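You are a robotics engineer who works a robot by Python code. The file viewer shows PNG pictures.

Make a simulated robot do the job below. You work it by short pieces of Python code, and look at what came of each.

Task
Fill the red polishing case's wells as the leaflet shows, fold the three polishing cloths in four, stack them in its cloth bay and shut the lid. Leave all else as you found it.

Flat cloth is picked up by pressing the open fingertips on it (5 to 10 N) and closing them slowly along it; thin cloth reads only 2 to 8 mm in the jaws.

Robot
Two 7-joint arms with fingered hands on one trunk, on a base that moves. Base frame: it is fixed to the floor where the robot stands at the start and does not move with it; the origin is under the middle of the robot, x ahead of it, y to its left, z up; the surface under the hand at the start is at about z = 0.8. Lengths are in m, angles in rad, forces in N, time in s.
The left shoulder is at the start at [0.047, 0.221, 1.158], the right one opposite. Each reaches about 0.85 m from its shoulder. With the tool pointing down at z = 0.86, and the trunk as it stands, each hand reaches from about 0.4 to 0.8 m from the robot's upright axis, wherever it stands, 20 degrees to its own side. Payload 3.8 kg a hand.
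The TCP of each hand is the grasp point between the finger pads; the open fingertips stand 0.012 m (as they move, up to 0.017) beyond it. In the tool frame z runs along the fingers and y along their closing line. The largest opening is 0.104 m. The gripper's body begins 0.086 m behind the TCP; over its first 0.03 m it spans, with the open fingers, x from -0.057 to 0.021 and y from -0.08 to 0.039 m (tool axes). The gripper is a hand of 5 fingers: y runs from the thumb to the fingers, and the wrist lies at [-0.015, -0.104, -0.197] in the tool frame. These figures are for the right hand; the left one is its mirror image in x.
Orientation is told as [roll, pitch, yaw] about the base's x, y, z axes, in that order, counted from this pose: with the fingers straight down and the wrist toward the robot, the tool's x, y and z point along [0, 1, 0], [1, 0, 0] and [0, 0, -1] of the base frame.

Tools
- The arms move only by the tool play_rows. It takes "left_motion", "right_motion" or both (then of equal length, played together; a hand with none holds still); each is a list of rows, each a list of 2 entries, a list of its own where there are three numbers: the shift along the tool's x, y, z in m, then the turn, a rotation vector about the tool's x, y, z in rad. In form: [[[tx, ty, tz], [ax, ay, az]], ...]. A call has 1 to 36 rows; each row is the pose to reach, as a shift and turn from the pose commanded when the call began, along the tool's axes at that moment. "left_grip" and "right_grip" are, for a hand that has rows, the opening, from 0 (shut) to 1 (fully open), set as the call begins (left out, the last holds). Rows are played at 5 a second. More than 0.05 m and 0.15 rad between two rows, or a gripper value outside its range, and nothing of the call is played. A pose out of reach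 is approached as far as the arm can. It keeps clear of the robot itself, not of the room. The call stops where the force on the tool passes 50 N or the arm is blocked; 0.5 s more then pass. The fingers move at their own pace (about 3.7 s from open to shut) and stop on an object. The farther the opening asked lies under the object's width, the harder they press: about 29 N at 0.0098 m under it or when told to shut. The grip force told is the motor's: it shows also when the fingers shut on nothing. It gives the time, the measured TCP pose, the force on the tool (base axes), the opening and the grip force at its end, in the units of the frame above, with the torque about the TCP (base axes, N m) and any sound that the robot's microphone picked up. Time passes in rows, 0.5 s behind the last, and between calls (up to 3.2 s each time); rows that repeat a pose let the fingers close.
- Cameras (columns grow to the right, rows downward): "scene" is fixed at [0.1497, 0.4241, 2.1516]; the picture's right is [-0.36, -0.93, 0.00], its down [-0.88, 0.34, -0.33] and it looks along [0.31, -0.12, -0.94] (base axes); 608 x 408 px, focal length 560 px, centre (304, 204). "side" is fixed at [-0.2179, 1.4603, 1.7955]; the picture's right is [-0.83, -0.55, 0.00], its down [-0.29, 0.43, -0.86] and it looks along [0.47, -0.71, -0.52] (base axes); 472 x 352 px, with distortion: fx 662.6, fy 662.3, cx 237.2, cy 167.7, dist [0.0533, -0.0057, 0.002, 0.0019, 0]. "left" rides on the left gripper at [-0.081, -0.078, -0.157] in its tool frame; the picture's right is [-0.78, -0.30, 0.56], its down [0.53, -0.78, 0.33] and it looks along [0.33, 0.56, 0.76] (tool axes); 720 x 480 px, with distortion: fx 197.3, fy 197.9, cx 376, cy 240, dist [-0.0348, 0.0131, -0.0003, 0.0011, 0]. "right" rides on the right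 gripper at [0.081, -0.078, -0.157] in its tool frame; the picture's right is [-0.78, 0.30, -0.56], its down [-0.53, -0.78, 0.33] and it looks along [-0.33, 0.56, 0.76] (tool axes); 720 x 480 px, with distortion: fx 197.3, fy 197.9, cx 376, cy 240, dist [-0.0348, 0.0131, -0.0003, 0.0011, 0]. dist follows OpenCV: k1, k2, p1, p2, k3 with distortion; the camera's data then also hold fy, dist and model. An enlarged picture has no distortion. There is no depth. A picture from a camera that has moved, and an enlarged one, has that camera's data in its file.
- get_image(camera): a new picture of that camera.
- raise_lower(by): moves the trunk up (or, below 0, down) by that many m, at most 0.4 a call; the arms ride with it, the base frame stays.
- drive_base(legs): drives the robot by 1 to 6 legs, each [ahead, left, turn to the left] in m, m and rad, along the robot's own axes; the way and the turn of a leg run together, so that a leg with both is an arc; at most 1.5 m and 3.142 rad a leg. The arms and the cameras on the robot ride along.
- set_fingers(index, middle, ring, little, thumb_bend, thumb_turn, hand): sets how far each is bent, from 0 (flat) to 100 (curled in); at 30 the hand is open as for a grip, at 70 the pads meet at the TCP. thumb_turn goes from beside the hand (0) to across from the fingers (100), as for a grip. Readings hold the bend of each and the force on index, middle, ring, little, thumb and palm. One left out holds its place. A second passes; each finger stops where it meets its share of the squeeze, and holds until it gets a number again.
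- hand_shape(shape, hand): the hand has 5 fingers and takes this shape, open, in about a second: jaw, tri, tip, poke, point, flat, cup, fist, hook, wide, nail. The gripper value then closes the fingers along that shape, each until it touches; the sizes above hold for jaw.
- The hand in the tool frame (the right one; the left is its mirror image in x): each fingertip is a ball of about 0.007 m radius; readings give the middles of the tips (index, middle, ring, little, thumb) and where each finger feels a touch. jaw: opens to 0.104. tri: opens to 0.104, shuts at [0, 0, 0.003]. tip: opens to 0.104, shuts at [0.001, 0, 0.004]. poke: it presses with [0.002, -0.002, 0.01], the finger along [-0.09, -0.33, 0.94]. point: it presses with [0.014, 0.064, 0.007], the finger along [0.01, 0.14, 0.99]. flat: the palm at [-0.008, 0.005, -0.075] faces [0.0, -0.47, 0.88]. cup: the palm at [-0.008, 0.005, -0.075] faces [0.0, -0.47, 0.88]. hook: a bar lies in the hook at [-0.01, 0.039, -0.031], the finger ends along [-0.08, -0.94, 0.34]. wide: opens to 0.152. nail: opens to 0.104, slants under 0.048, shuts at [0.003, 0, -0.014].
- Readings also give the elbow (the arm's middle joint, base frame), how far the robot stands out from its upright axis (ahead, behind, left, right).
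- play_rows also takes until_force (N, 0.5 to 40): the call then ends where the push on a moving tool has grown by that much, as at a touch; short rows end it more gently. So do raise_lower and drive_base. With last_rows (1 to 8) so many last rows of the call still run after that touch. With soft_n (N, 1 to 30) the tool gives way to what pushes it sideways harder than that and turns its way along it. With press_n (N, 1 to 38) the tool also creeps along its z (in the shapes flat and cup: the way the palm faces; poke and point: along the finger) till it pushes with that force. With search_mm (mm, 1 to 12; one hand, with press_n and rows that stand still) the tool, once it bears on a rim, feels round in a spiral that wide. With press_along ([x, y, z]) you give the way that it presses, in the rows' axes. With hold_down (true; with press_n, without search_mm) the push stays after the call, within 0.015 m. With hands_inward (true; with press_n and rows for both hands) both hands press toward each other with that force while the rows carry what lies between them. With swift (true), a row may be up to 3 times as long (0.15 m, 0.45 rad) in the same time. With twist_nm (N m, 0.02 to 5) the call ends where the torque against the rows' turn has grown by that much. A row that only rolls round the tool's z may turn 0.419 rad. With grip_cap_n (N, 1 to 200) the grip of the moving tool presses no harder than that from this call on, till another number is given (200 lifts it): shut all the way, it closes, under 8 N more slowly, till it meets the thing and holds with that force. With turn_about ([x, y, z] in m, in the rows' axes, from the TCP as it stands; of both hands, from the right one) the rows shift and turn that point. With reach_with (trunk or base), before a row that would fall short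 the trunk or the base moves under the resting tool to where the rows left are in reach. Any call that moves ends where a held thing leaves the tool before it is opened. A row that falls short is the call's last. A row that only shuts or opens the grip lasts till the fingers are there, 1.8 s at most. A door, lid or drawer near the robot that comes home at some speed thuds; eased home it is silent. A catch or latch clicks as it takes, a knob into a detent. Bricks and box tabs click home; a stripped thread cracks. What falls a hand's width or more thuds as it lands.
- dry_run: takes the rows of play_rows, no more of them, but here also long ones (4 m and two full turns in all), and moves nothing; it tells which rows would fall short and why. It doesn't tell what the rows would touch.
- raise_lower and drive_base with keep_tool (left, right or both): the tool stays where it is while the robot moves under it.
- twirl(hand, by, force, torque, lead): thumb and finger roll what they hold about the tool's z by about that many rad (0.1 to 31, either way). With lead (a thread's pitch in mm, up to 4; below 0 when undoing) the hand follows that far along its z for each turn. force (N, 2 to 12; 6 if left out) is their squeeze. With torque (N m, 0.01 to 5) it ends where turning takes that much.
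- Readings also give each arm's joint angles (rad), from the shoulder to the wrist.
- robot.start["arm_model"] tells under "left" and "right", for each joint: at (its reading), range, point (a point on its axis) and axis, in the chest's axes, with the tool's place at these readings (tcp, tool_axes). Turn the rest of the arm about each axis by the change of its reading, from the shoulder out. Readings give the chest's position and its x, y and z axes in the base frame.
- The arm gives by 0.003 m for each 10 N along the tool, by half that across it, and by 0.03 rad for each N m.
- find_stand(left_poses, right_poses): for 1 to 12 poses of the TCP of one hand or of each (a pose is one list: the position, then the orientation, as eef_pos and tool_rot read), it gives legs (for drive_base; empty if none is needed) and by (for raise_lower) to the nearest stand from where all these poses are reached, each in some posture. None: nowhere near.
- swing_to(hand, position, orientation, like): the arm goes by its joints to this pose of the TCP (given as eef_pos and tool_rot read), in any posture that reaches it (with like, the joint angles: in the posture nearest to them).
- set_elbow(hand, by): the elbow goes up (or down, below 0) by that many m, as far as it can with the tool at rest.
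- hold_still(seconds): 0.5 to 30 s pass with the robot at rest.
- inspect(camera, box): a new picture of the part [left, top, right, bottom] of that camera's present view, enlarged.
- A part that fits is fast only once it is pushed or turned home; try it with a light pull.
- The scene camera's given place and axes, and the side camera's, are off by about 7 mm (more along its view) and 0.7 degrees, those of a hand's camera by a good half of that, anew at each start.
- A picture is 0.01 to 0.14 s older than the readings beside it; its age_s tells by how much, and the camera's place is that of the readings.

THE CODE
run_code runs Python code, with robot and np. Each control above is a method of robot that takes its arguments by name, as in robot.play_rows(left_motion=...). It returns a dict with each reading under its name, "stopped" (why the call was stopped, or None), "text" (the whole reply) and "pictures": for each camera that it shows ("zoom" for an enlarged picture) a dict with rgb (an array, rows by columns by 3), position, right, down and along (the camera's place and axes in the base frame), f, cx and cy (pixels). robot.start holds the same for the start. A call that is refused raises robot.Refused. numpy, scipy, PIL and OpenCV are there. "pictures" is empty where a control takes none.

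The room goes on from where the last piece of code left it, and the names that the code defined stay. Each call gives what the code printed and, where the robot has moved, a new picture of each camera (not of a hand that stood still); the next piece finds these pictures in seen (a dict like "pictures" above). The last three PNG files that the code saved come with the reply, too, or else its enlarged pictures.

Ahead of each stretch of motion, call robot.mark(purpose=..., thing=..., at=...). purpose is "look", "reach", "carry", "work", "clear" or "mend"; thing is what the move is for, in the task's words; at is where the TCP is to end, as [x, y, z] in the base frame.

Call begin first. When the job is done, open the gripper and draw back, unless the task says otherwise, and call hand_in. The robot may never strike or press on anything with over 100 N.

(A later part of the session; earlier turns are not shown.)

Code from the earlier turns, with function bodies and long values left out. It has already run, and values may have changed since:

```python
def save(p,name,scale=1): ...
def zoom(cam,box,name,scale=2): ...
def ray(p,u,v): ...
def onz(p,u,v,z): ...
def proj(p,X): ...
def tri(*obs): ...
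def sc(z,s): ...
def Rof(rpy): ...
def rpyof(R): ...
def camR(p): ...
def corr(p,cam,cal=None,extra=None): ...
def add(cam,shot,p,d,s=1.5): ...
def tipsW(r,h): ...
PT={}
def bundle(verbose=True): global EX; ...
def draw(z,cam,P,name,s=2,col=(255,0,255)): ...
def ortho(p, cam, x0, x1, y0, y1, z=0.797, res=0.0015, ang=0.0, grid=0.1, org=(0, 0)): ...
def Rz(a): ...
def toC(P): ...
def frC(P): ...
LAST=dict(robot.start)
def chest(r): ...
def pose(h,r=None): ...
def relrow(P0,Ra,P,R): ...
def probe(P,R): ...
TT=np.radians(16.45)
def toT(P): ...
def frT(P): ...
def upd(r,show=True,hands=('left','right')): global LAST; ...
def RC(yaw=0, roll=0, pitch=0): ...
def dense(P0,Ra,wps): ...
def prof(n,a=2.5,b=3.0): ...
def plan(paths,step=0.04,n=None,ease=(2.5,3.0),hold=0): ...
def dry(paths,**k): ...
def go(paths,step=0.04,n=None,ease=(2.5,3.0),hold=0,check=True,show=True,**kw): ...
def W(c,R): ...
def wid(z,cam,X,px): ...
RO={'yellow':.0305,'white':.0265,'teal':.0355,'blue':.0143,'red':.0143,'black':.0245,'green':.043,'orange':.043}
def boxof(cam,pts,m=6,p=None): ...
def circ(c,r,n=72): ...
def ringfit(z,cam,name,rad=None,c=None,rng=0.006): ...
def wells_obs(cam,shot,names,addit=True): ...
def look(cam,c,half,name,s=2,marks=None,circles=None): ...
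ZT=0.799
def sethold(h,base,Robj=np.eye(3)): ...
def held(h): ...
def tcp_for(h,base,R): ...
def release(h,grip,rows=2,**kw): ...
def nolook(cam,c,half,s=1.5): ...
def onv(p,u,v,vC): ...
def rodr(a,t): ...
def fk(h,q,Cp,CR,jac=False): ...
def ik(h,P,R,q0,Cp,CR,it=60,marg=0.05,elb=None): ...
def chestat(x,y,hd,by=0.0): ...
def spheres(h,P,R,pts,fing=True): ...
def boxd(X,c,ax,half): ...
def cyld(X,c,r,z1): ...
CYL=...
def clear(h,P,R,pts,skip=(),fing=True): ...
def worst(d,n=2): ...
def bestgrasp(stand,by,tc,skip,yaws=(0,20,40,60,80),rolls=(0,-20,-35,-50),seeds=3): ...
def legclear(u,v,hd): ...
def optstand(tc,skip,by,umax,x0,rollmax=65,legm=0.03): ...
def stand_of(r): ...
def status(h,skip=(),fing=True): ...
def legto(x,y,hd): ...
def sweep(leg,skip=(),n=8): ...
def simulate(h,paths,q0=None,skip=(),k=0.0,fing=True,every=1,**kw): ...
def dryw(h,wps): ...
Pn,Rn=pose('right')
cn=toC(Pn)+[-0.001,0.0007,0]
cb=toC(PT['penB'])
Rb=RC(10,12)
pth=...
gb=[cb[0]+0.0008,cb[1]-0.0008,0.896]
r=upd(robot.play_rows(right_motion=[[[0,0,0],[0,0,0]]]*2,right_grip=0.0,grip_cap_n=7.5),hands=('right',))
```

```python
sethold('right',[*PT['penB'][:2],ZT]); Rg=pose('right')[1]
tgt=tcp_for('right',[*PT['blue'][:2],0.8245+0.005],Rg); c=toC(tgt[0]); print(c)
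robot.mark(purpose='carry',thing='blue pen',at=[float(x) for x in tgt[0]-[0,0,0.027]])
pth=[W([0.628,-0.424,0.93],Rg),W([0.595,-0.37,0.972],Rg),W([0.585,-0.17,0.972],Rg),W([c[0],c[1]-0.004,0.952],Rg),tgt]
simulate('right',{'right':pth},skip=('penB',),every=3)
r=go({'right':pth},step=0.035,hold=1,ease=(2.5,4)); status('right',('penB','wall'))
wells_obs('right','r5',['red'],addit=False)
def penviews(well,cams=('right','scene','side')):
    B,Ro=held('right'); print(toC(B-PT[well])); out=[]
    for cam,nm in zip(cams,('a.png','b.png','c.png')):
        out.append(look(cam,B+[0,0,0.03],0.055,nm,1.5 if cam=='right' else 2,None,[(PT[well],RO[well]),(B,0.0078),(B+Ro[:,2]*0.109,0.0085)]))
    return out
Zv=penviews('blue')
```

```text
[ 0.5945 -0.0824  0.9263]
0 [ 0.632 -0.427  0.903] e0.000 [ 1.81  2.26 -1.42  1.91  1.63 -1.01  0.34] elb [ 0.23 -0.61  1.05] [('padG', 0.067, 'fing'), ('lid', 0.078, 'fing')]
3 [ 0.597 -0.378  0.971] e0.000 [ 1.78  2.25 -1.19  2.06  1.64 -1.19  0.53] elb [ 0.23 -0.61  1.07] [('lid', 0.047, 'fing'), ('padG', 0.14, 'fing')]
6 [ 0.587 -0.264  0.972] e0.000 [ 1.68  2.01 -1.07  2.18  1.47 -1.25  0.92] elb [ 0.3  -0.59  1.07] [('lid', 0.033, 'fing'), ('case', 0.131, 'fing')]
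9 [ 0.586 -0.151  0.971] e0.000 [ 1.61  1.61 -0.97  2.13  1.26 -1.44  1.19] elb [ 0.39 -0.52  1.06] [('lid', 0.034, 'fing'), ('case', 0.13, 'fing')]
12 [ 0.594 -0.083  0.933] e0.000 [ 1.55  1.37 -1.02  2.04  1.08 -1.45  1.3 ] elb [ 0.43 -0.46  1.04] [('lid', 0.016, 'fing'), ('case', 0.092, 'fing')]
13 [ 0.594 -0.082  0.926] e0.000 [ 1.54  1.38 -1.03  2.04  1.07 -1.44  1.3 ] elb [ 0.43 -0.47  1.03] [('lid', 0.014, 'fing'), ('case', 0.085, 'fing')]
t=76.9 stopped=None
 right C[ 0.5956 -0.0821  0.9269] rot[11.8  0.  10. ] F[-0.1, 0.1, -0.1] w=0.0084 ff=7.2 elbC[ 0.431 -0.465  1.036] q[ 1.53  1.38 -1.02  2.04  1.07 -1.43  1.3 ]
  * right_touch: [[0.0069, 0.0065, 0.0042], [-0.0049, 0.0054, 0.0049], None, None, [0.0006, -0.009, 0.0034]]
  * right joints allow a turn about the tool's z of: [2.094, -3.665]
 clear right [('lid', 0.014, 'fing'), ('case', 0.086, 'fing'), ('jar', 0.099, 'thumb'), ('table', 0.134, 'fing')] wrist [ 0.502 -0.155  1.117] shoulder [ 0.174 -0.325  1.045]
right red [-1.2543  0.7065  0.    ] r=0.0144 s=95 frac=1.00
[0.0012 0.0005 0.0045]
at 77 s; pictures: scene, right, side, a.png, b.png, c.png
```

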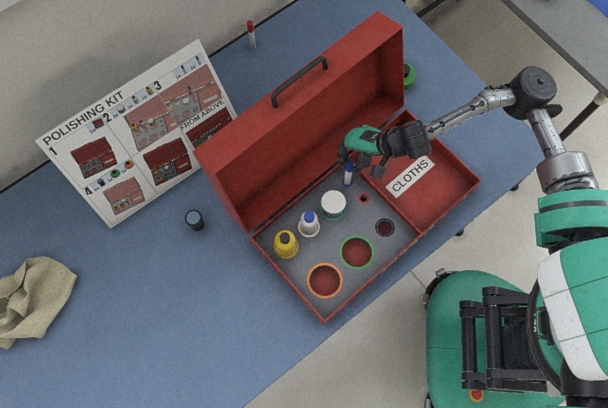

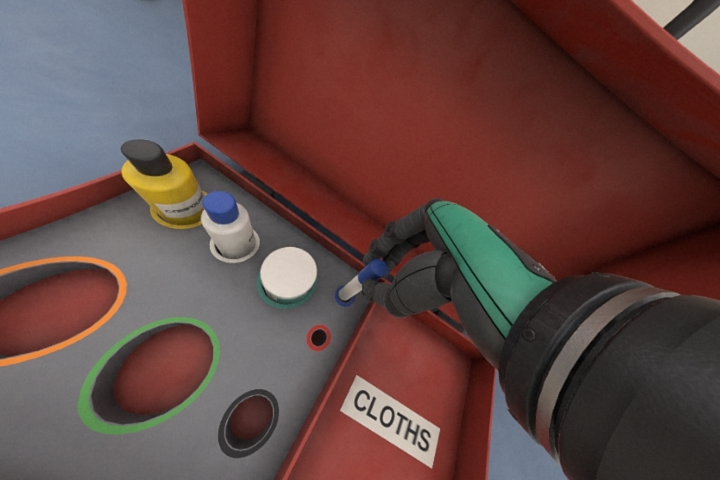

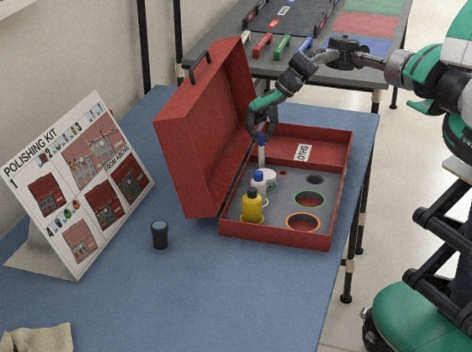

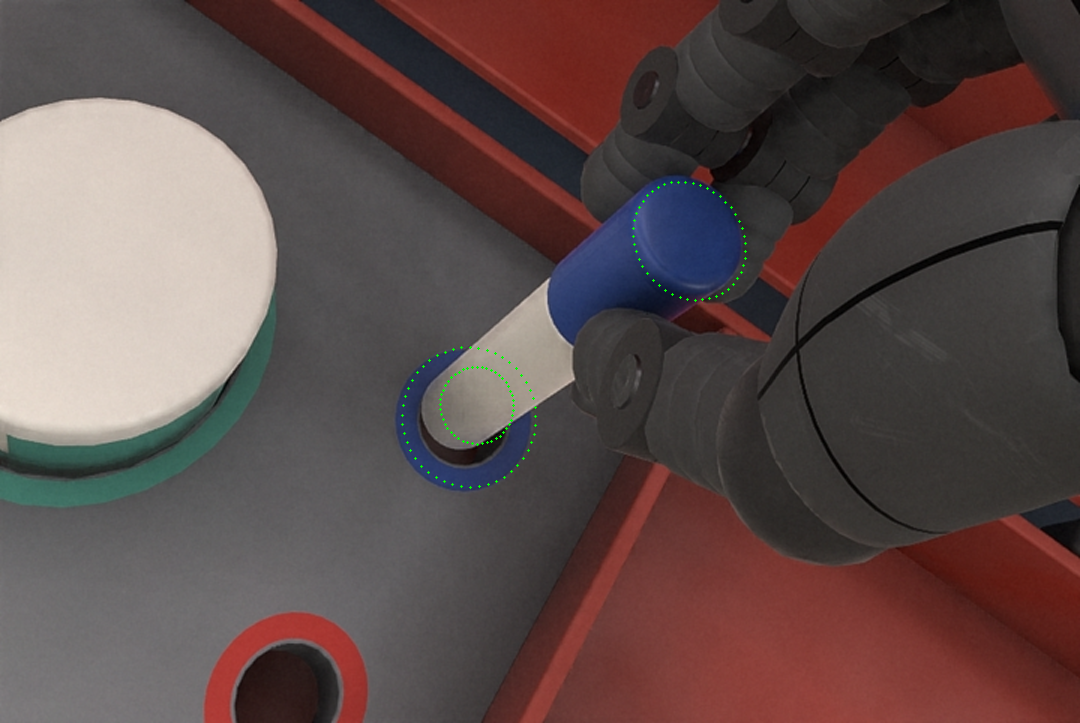

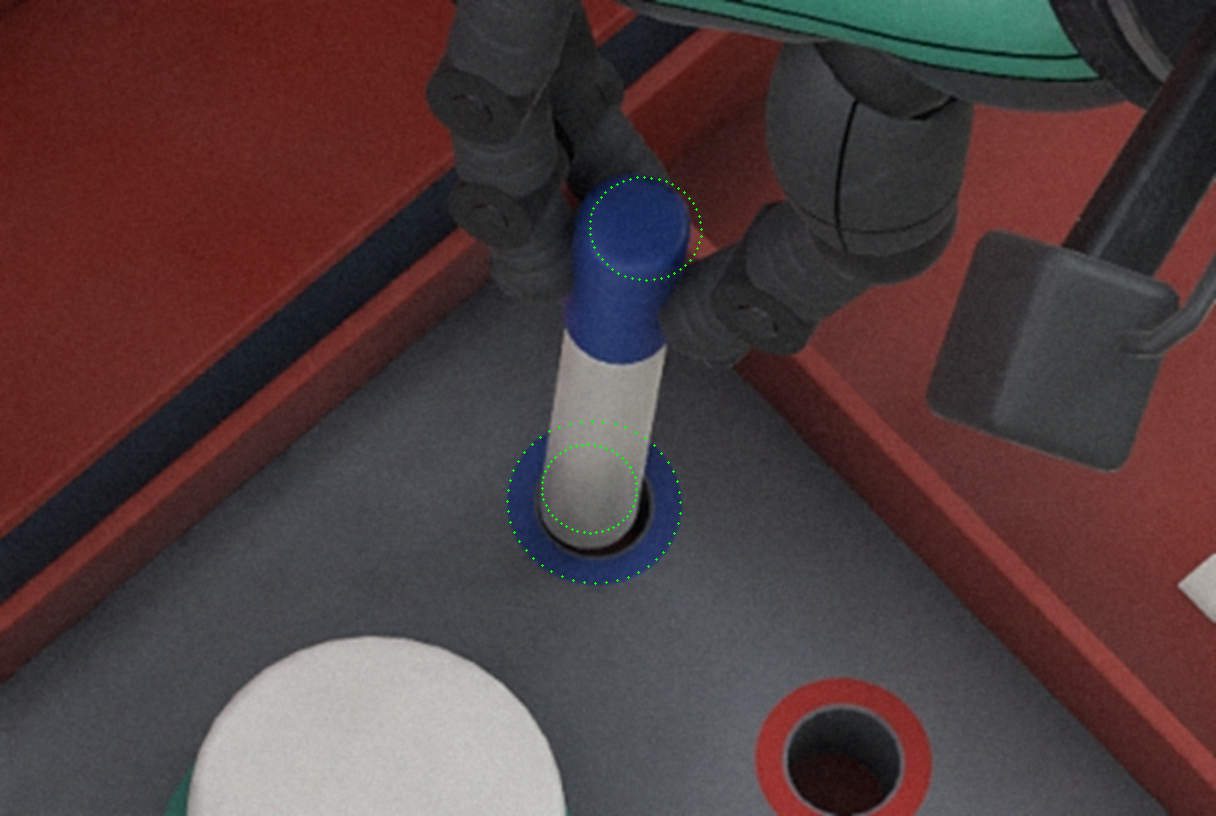

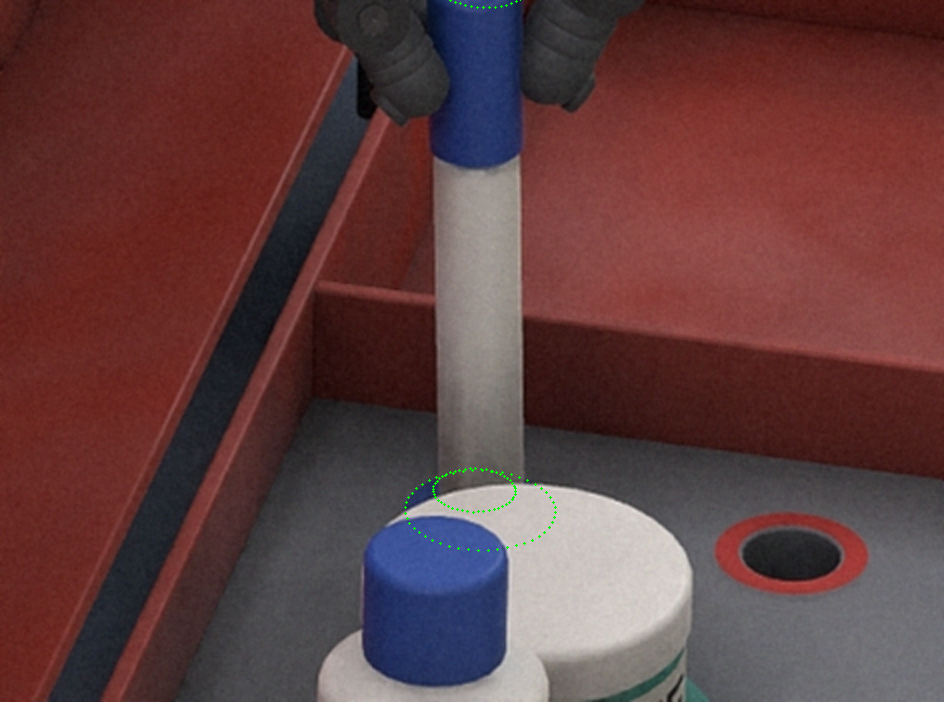

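```python
Pn,Rn=pose('right'); cn=toC(Pn)+[0.0004,-0.002,0]
r=go({'right':[W([cn[0],cn[1],0.926],Rn),W([cn[0],cn[1],0.894],Rn)]},step=0.004,ease=(3,1),until_force=2.0)
Zv=penviews('blue',('right',))
```

```text
t=79.5 stopped=stopped in row 11 (right hand): the force on the tool changed by as much as was asked; the commanded pose now lies on the row's line, as far along as the tool got
 right C[ 0.5955 -0.0842  0.9007] rot[11.8  0.  10. ] F[0.2, 0.1, 0.4] w=0.0084 ff=7.2 elbC[ 0.427 -0.473  1.033] q[ 1.48  1.4  -1.04  2.06  1.03 -1.37  1.33]
  * right_touch: [[0.0076, 0.0069, 0.0037], [-0.005, 0.0049, 0.0063], None, None, [0.0031, -0.0092, 0.0028]]
  * right joints allow a turn about the tool's z of: [2.094, -3.665]
  * stopped in row 11 (right hand): the force on the tool changed by as much as was asked; the commanded pose now lies on the row's line, as far along as the tool got
[ 0.0011 -0.0016 -0.0217]
at 80 s; pictures: scene, right, side, a.png
```

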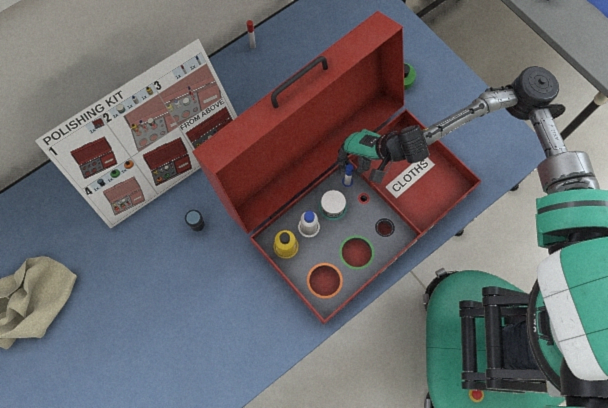

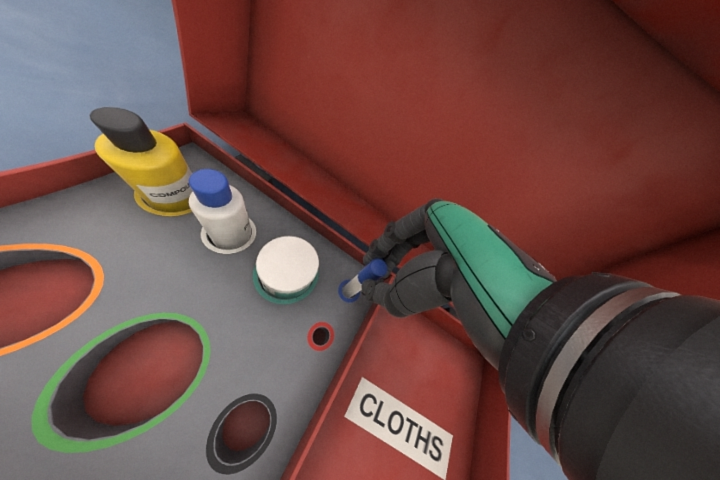

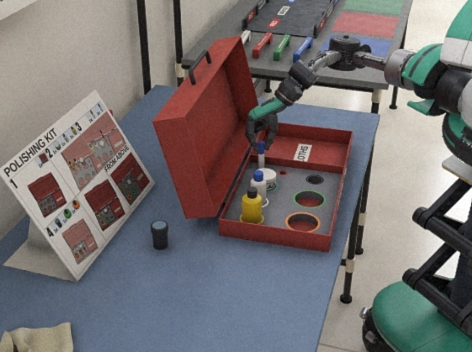

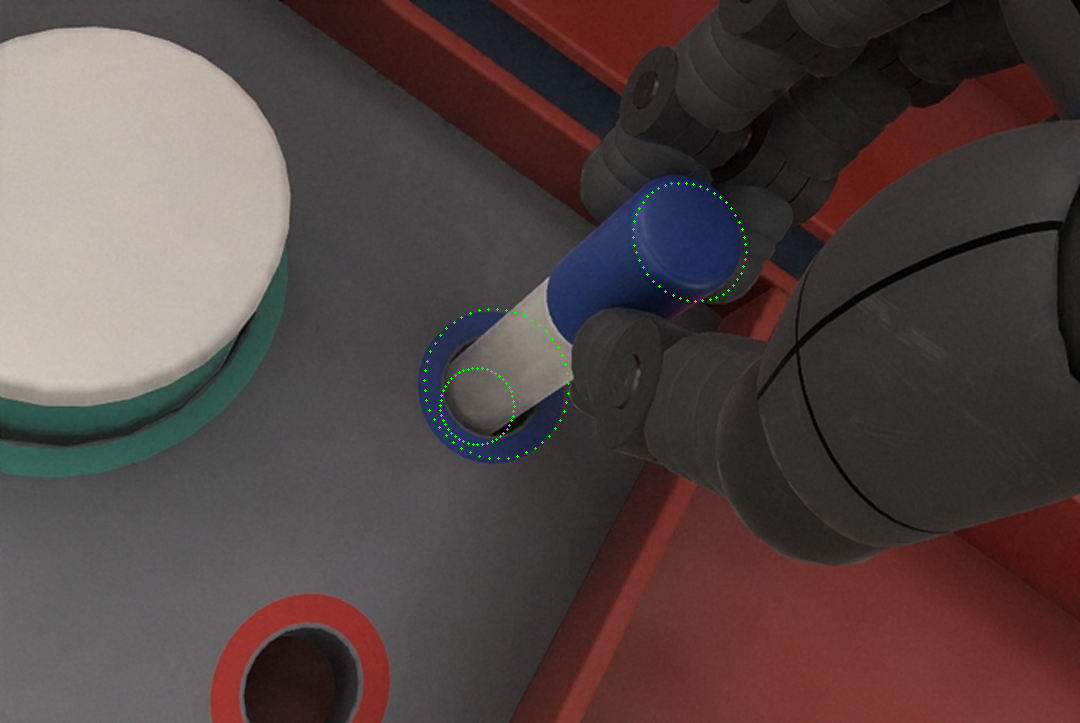

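```python
CYL['penB']=((0.595,-0.082),0.009,0.913); CYL['padG']=(tuple(toC(PT['padG'])[:2]),0.036,0.856); CYL['padO']=(tuple(toC(PT['padO'])[:2]),0.036,0.857)
def follow(h,q,Cp,CR,P0,Ra,wps,skip=(),n=16,fing=False):
    Pp,Rp,_=dense(P0,Ra,wps); em=0; mc=(1,None)
    for i in np.linspace(0,399,n).astype(int):
        q,e=ik(h,Pp[i],Rp[i].as_matrix(),q,Cp,CR,30,marg=0.0); em=max(em,e); p,r_,pts=fk(h,q,Cp,CR)
        w=worst(clear(h,p,r_,pts,skip+('wall',),fing),1)[0]
        if w[1]<mc[0]: mc=(w[1],w)
    return q,em,mc[1],pts
cr=toC(PT['penR']); Cp,CR=chest(LAST); q0=np.array(LAST['right_joint angles'])
x0,y0,h0=LAST['robot x, y, heading']
for st in ((0.18,-0.22,48),(0.195,-0.218,48),(0.195,-0.218,54)):
    b=frT([st[0],st[1],0]); hd=TT+np.radians(st[2]); Cb,Rb_=chestat(b[0],b[1],hd,-0.1); print(st,round(legclear(st[0],st[1],np.radians(st[2])),3))
    for yw,ro in ((-10,45),(0,45),(10,45),(-10,55),(0,55),(10,55),(-10,65),(0,65)):
        pre=W([0.64,-0.45,1.0],RC(yw,ro-10))
        q,em,_,_=follow('right',q0,Cp,CR,*pose('right'),[W([0.58,-0.2,0.97],RC(5,20)),pre])
        P1,R1,_=fk('right',q,Cb,Rb_)
        q,em2,w,pts=follow('right',q,Cb,Rb_,P1,R1,[W([1.0,-0.36,0.95],RC(yw,ro)),W([cr[0]-0.003,cr[1]-0.05,0.925],RC(yw,ro)),W([cr[0],cr[1],0.895],RC(yw,ro))],('penR',))
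        print('  ',yw,ro,'e %.3f %.3f'%(em,em2),w,np.round(q,2),np.round(toC(pts[3]),2))
```

```text
(0.18, -0.22, 48) 0.038
   -10 45 e 0.000 0.000 ('lid', 0.014, 'fore') [ 1.76  1.31 -1.53  1.09  1.6  -0.56  0.99] [ 0.65 -0.45  1.04]
   0 45 e 0.000 0.000 ('lid', 0.02, 'fore') [ 1.8   1.24 -1.58  0.89  2.06 -0.63  0.46] [ 0.66 -0.43  1.04]
   10 45 e 0.000 0.000 ('lid', -0.003, 'elbow') [ 1.77  1.09 -1.53  0.55  2.34 -0.85  0.03] [ 0.67 -0.38  1.04]
   -10 55 e 0.000 0.000 ('lid', 0.027, 'fore') [ 1.9   1.35 -1.81  1.1   1.99 -0.34  0.81] [ 0.65 -0.46  1.04]
   0 55 e 0.000 0.000 ('lid', 0.031, 'fore') [ 1.89  1.26 -1.84  0.87  2.59 -0.52  0.17] [ 0.66 -0.43  1.04]
   10 55 e 0.000 0.000 ('lid', -0.014, 'elbow') [ 1.78  1.05 -1.75  0.43  2.81 -0.88 -0.14] [ 0.67 -0.37  1.03]
   -10 65 e 0.000 0.000 ('lid', 0.036, 'fore') [ 1.97  1.36 -2.    1.1   2.86 -0.21  0.11] [ 0.65 -0.46  1.04]
   0 65 e 0.000 0.000 ('lid', 0.04, 'fore') [ 1.64  1.27 -1.58  0.84  2.86 -0.53 -0.05] [ 0.66 -0.43  1.02]
(0.195, -0.218, 48) 0.029
   -10 45 e 0.000 0.000 ('lid', 0.022, 'fore') [ 1.75  1.37 -1.52  1.19  1.52 -0.56  1.09] [ 0.66 -0.46  1.04]
   0 45 e 0.000 0.000 ('lid', 0.03, 'fore') [ 1.8   1.32 -1.6   1.02  1.98 -0.6   0.55] [ 0.67 -0.45  1.04]
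   10 45 e 0.000 0.000 ('lid', 0.024, 'fore') [ 1.79  1.2  -1.58  0.76  2.31 -0.78  0.12] [ 0.68 -0.42  1.04]
   -10 55 e 0.000 0.000 ('lid', 0.035, 'fore') [ 1.89  1.41 -1.79  1.21  1.84 -0.33  0.95] [ 0.65 -0.47  1.04]
   0 55 e 0.000 0.000 ('lid', 0.041, 'fore') [ 1.92  1.33 -1.85  1.01  2.5  -0.48  0.25] [ 0.66 -0.45  1.04]
   10 55 e 0.000 0.000 ('lid', 0.022, 'elbow') [ 1.83  1.19 -1.8   0.69  2.77 -0.76 -0.09] [ 0.68 -0.41  1.04]
   -10 65 e 0.000 0.000 ('lid', 0.044, 'fore') [ 2.05  1.41 -2.07  1.2   2.75 -0.17  0.22] [ 0.65 -0.47  1.05]
   0 65 e 0.000 0.000 ('lid', 0.051, 'fore') [ 1.66  1.34 -1.62  0.97  2.86 -0.47 -0.03] [ 0.66 -0.45  1.03]
(0.195, -0.218, 54) 0.016
   -10 45 e 0.000 0.000 ('lid', 0.019, 'fore') [ 1.77  1.55 -1.56  1.26  1.56 -0.54  1.06] [ 0.66 -0.46  1.04]
   0 45 e 0.000 0.000 ('lid', 0.028, 'fore') [ 1.84  1.5  -1.65  1.09  2.01 -0.59  0.53] [ 0.67 -0.44  1.04]
   10 45 e 0.000 0.000 ('lid', 0.024, 'fore') [ 1.84  1.39 -1.65  0.85  2.35 -0.76  0.11] [ 0.68 -0.42  1.04]
   -10 55 e 0.000 0.000 ('lid', 0.033, 'fore') [ 1.92  1.59 -1.8   1.26  1.85 -0.35  0.91] [ 0.65 -0.47  1.04]
   0 55 e 0.000 0.000 ('lid', 0.04, 'fore') [ 2.02  1.51 -1.93  1.07  2.47 -0.49  0.25] [ 0.66 -0.45  1.04]
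   10 55 e 0.000 0.000 ('lid', 0.022, 'elbow') [ 1.92  1.38 -1.9   0.78  2.8  -0.76 -0.11] [ 0.68 -0.41  1.04]
   -10 65 e 0.000 0.000 ('lid', 0.042, 'fore') [ 2.27  1.61 -2.23  1.25  2.5  -0.2   0.38] [ 0.65 -0.47  1.03]
   0 65 e 0.000 0.003 ('lid', 0.049, 'fore') [ 1.21  1.51 -1.16  1.03  2.86 -0.49 -0.05] [ 0.66 -0.45  1.03]
at 80 s; pictures: none, as the robot has not moved
```

```python
robot.mark(purpose='clear',thing='blue pen',at=[float(x) for x in frC([0.59,-0.09,0.95])])
r=release('right',0.3,1)
robot.mark(purpose='reach',thing='red pen',at=[float(x) for x in PT['penR'][:2]]+[0.895])
pth=[W([cn[0],cn[1]-0.003,0.938],Rn),W([0.58,-0.2,0.975],RC(6,22)),W([0.585,-0.36,0.99],RC(0,36)),W([0.64,-0.45,1.0],RC(-3,45))]
simulate('right',{'right':pth},skip=('penB',),every=4)
r=go({'right':pth},step=0.045,right_grip=0.45); status('right',('wall',))
b=frT([0.186,-0.218,0]); leg=legto(b[0],b[1],TT+np.radians(48)); sweep(leg,('wall',),3)
r=upd(robot.drive_base(legs=[leg])); x,y,hd=r['robot x, y, heading']; print(toT([x,y,0]),np.degrees(hd-TT)); status('right',('wall',))
```

```text
t=81.2 stopped=None
 right C[ 0.5955 -0.0842  0.9005] rot[11.8  0.  10. ] F[0.0, 0.2, 0.4] w=0.0310 ff=0.1 elbC[ 0.427 -0.473  1.033] q[ 1.48  1.4  -1.04  2.06  1.03 -1.37  1.33]
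  * left_mean force: [-0.1, 0.15, 0.06]
  * right_mean force: [-0.05, 0.22, 0.47]
  * right joints allow a turn about the tool's z of: [2.094, -3.665]
0 [ 0.596 -0.084  0.908] e0.000 [ 1.49  1.4  -1.04  2.05  1.05 -1.39  1.32] elb [ 0.43 -0.47  1.03] [('lid', 0.009, 'fing'), ('case', 0.067, 'fing')]
4 [ 0.581 -0.184  0.972] e0.000 [ 1.55  1.86 -0.98  2.21  1.39 -1.19  1.24] elb [ 0.34 -0.56  1.08] [('lid', 0.038, 'fing'), ('case', 0.125, 'fing')]
8 [ 0.583 -0.335  0.988] e0.000 [ 1.76  2.36 -1.23  2.15  1.82 -0.94  0.78] elb [ 0.2  -0.62  1.07] [('lid', 0.046, 'fing'), ('case', 0.139, 'fing')]
12 [ 0.636 -0.445  0.999] e0.000 [ 1.92  2.34 -1.35  1.74  2.06 -1.02  0.43] elb [ 0.21 -0.62  1.04] [('lid', 0.125, 'fing'), ('padG', 0.142, 'fing')]
13 [ 0.64 -0.45  1.  ] e0.000 [ 1.93  2.33 -1.35  1.71  2.06 -1.03  0.42] elb [ 0.21 -0.62  1.04] [('lid', 0.129, 'fing'), ('padG', 0.143, 'fing')]
t=84.2 stopped=None
 right C[ 0.6393 -0.4505  0.9995] rot[45.   0.3 -2.8] F[-0.1, 0.0, 0.5] w=0.0452 ff=0.0 elbC[ 0.215 -0.615  1.031] q[ 1.95  2.32 -1.35  1.7   2.05 -1.05  0.42]
  * right joints allow a turn about the tool's z of: [2.269, -1.745]
 clear right [('lid', 0.131, 'fing'), ('padG', 0.143, 'fing'), ('table', 0.178, 'fing'), ('padO', 0.199, 'fing')] wrist [ 0.528 -0.596  1.129] shoulder [ 0.174 -0.326  1.045]
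0.33 [ 0.042 -0.228] leg 0.136 [('left', array([0.1 , 0.27, 0.89]), [('table', 0.229, 'fing'), ('case', 0.252, 'fing')]), ('right', array([ 0.71, -0.45,  1.  ]), [('lid', 0.127, 'thumb'), ('padG', 0.134, 'fing')])]
0.67 [ 0.114 -0.223] leg 0.086 [('left', array([0.18, 0.27, 0.89]), [('table', 0.17, 'fing'), ('case', 0.192, 'fing')]), ('right', array([ 0.78, -0.45,  1.  ]), [('lid', 0.124, 'thumb'), ('padO', 0.131, 'fing')])]
1.00 [ 0.186 -0.218] leg 0.035 [('left', array([0.25, 0.27, 0.89]), [('table', 0.125, 'fing'), ('case', 0.141, 'fing')]), ('right', array([ 0.86, -0.45,  1.  ]), [('padO', 0.126, 'fing'), ('lid', 0.128, 'thumb')])]
t=86.3 stopped=None
 left C[0.2477 0.271  0.8939] rot[ 0.5  5.  49.6] F[0.1, 0.2, 0.2] w=0.0705 ff=0.0 elbC[-0.097  0.196  0.924] q[ 0.22  1.11  0.4   2.51  1.11 -1.76  0.74]
 right C[ 0.8534 -0.4483  0.9986] rot[44.9  0.3 -3.2] F[-0.2, -0.1, 0.4] w=0.0452 ff=0.0 elbC[ 0.426 -0.611  1.031] q[ 1.95  2.32 -1.35  1.7   2.05 -1.05  0.42]
[ 0.1833 -0.2164  0.    ] 47.950456172704534
 clear right [('padO', 0.125, 'fing'), ('lid', 0.127, 'thumb'), ('case', 0.141, 'upper'), ('padG', 0.163, 'thumb')] wrist [ 0.741 -0.593  1.129] shoulder [ 0.389 -0.321  1.044]
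at 86 s; pictures: scene, right, left, side
```

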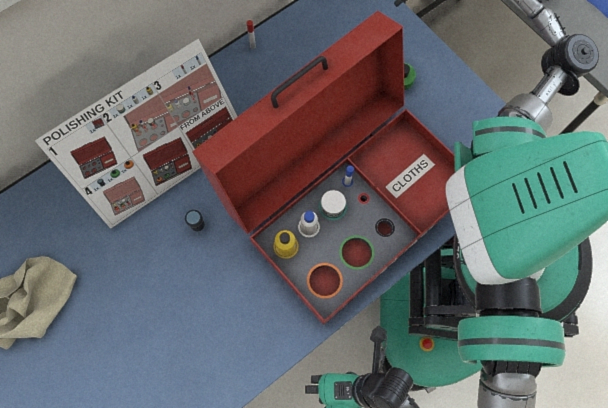

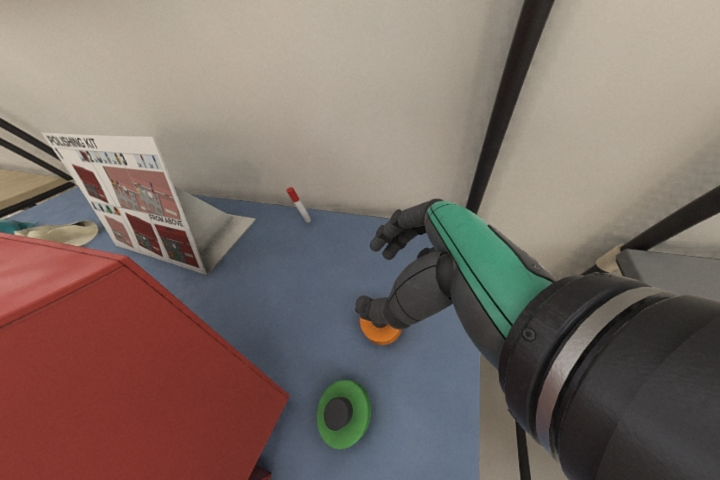

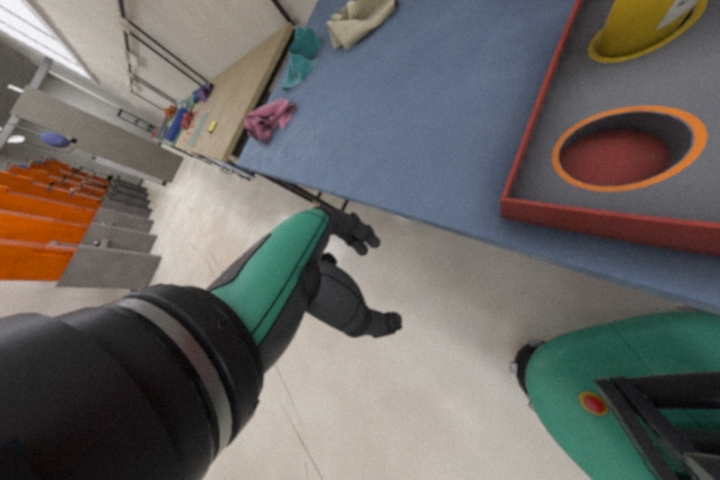

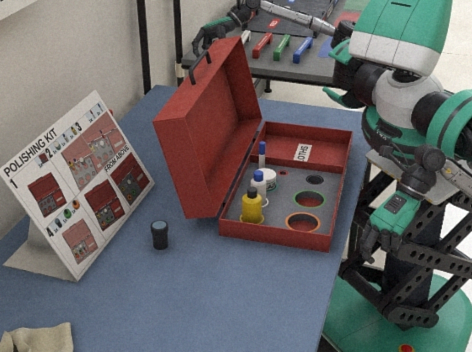

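```python
Rr=RC(-3,52); zdir=toC(Rr[:,2])
pre=np.array([cr[0],cr[1],0.896])-0.04*zdir
pth=[W([1.0,-0.36,0.96],Rr),W(np.array([cr[0]-0.004,cr[1],0.896])-0.085*zdir,Rr),W(pre,Rr)]
simulate('right',{'right':pth+[W([cr[0],cr[1],0.896],Rr)]},skip=('penR',),every=2)
r=go({'right':pth},step=0.035,ease=(2.5,4),right_grip=0.4); status('right',('penR','wall'))
zt=look('right',PT['penR']-[0,0,0.04],0.06,'a.png',1.5,tipsW(LAST,'right'),[(PT['penR'],0.0085),([*PT['penR'][:2],ZT],0.0077)]);
zs_=look('scene',PT['penR']-[0,0,0.03],0.07,'b.png',2,tipsW(LAST,'right'),[(PT['penR'],0.0085),([*PT['penR'][:2],ZT],0.0077)]);
```

```text
0 [ 0.861 -0.446  0.997] e0.000 [ 1.95  2.3  -1.36  1.69  2.05 -1.04  0.42] elb [ 0.43 -0.61  1.03] [('padO', 0.123, 'fing'), ('lid', 0.126, 'thumb')]
2 [ 0.917 -0.423  0.981] e0.000 [ 1.97  2.12 -1.45  1.52  2.06 -0.96  0.4 ] elb [ 0.48 -0.6   1.03] [('padO', 0.112, 'fing'), ('lid', 0.135, 'cam')]
4 [ 0.981 -0.379  0.964] e0.000 [ 2.    1.9  -1.56  1.32  2.12 -0.85  0.36] elb [ 0.54 -0.57  1.03] [('padO', 0.12, 'thumb'), ('lid', 0.132, 'cam')]
6 [ 1.031 -0.318  0.956] e0.000 [ 2.    1.68 -1.64  1.16  2.17 -0.76  0.36] elb [ 0.59 -0.53  1.04] [('table', 0.128, 'fing'), ('lid', 0.132, 'fore')]
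8 [ 1.064 -0.247  0.95 ] e0.000 [ 1.97  1.48 -1.67  1.03  2.16 -0.68  0.43] elb [ 0.63 -0.49  1.05] [('lid', 0.08, 'fore'), ('table', 0.123, 'fing')]
10 [ 1.074 -0.188  0.912] e0.000 [ 1.89  1.36 -1.71  1.    2.22 -0.54  0.45] elb [ 0.65 -0.45  1.04] [('lid', 0.042, 'fore'), ('table', 0.084, 'fing')]
12 [ 1.075 -0.167  0.896] e0.000 [ 1.85  1.31 -1.72  0.99  2.23 -0.49  0.45] elb [ 0.66 -0.44  1.04] [('lid', 0.029, 'fore'), ('table', 0.068, 'fing')]
t=90.2 stopped=None
 right C[ 1.0721 -0.1992  0.9215] rot[51.9 -0.1 -3.2] F[-0.2, -0.1, 0.5] w=0.0416 ff=0.1 elbC[ 0.646 -0.46   1.042] q[ 1.82  1.38 -1.59  1.    2.16 -0.58  0.46]
  * right joints allow a turn about the tool's z of: [1.047, -0.698]
 clear right [('lid', 0.049, 'fore'), ('table', 0.094, 'fing'), ('padG', 0.133, 'elbow'), ('case', 0.142, 'upper')] wrist [ 0.959 -0.359  1.031] shoulder [ 0.387 -0.32   1.045]
at 90 s; pictures: scene, right, side, a.png, b.png
```

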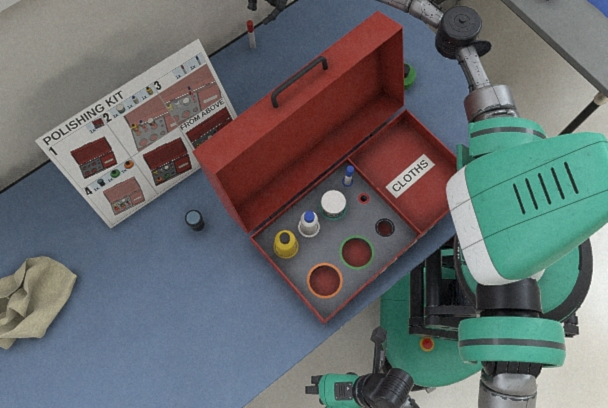

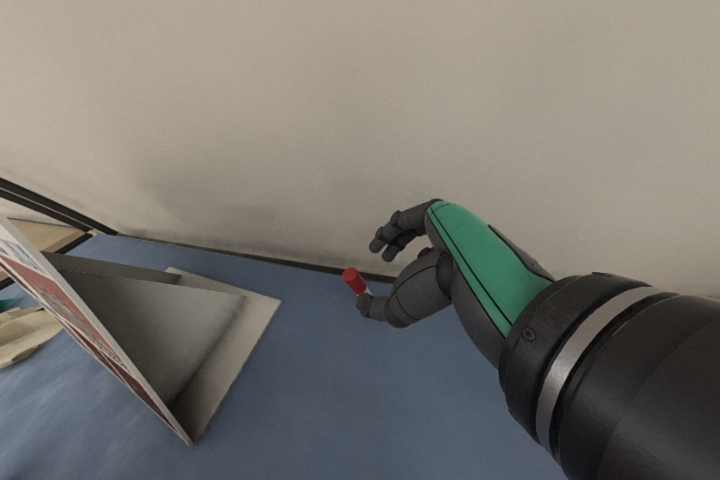

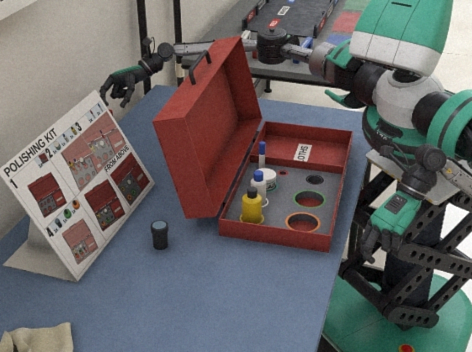

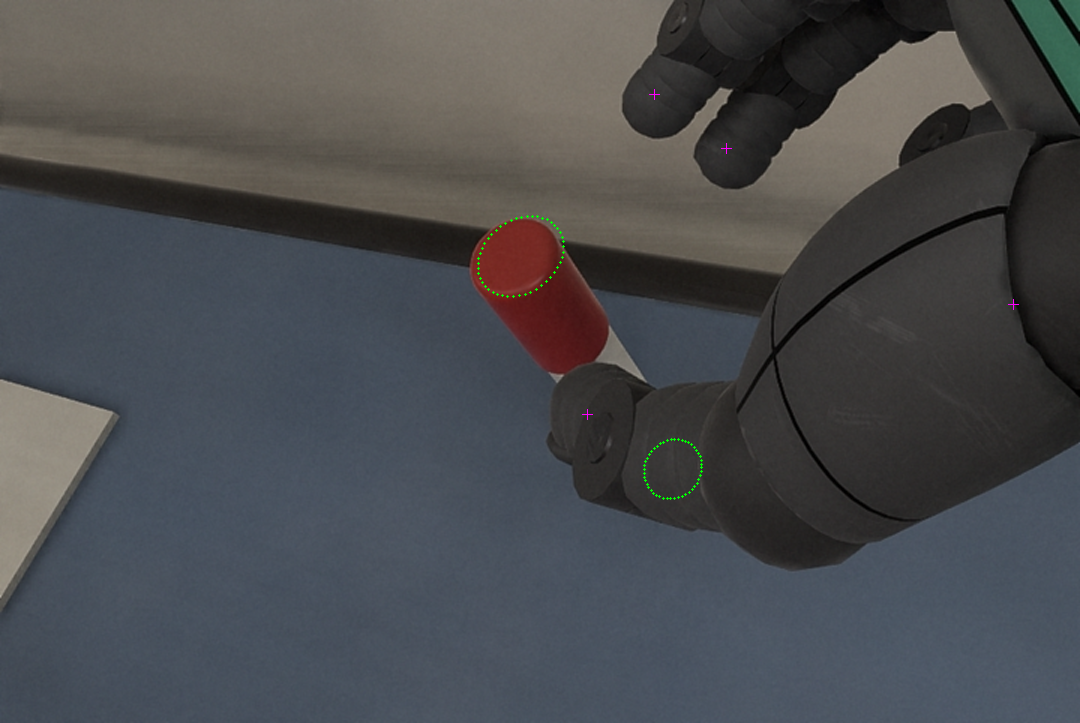

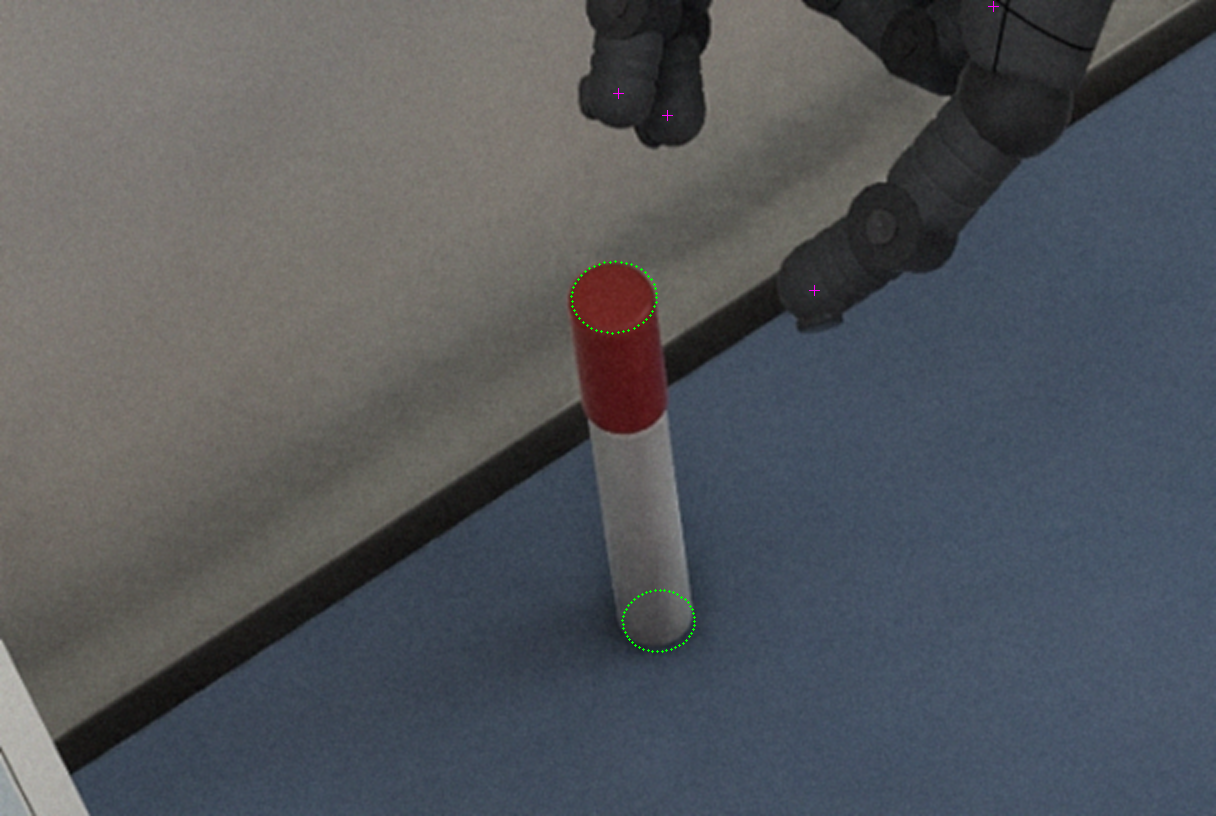

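```python
pa=onz(corr(zt,'right'),515.5,256,PT['penR'][2]); cpa=toC(pa); print(cpa)
gr=np.array([cpa[0]+0.0012,cpa[1],0.8925])-0.0035*zdir
r=go({'right':[W(gr,Rr)]},step=0.012,right_grip=0.3,hold=1); status('right',('penR','wall'))
zt=look('right',PT['penR']-[0,0,0.02],0.05,'a.png',1.5,tipsW(LAST,'right'),[(pa,0.0085),([*pa[:2],ZT],0.0077)]);
r=upd(robot.play_rows(right_motion=[[[0,0,0],[0,0,0]]]*2,right_grip=0.0,grip_cap_n=7.5),hands=('right',)); print(r['right_finger forces'],r['right_fingertips'])
zt=look('right',PT['penR']-[0,0,0.02],0.05,'b.png',1.5,tipsW(LAST,'right'),[(pa,0.0085),([*pa[:2],ZT],0.0077)]);
zs_=look('scene',PT['penR']-[0,0,0.04],0.07,'c.png',2,tipsW(LAST,'right'),[(PT['penR'],0.0085),([*PT['penR'][:2],ZT],0.0077)]);
```

```text
[ 1.0743 -0.1665  0.9094]
t=91.9 stopped=None
 right C[ 1.0752 -0.1694  0.8948] rot[52.1 -0.1 -2.6] F[-0.2, -0.1, 0.5] w=0.0317 ff=0.0 elbC[ 0.655 -0.441  1.039] q[ 1.8   1.3  -1.66  0.96  2.25 -0.5   0.41]
  * right joints allow a turn about the tool's z of: [1.047, 0.0]
 clear right [('lid', 0.029, 'fore'), ('table', 0.068, 'fing'), ('padG', 0.125, 'elbow'), ('padO', 0.127, 'fore')] wrist [ 0.963 -0.329  1.005] shoulder [ 0.387 -0.321  1.046]
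t=93.8 stopped=None
 right C[ 1.0754 -0.1697  0.8947] rot[52.1 -0.1 -2.6] F[-0.2, -0.1, 0.6] w=0.0131 ff=7.5 elbC[ 0.655 -0.441  1.039] q[ 1.8   1.31 -1.66  0.96  2.25 -0.5   0.41]
  * left_mean force: [0.07, -0.02, 0.09]
  * right_mean force: [-0.13, -0.04, 0.65]
  * right_touch: [[0.0076, 0.0069, 0.0035], [-0.0071, 0.0076, 0.0051], None, None, [-0.0007, -0.0096, 0.0026]]
  * right joints allow a turn about the tool's z of: [1.047, 0.0]
[3.7, 2.8, 0.0, 0.0, 6.7, 0.0] [[0.0094, 0.0124, 0.0046], [-0.0094, 0.0112, 0.0033], [-0.0251, -0.0075, -0.0621], [-0.0361, -0.0084, -0.0683], [-0.0002, -0.0147, 0.003]]
at 94 s; pictures: scene, right, side, a.png, b.png, c.png
```

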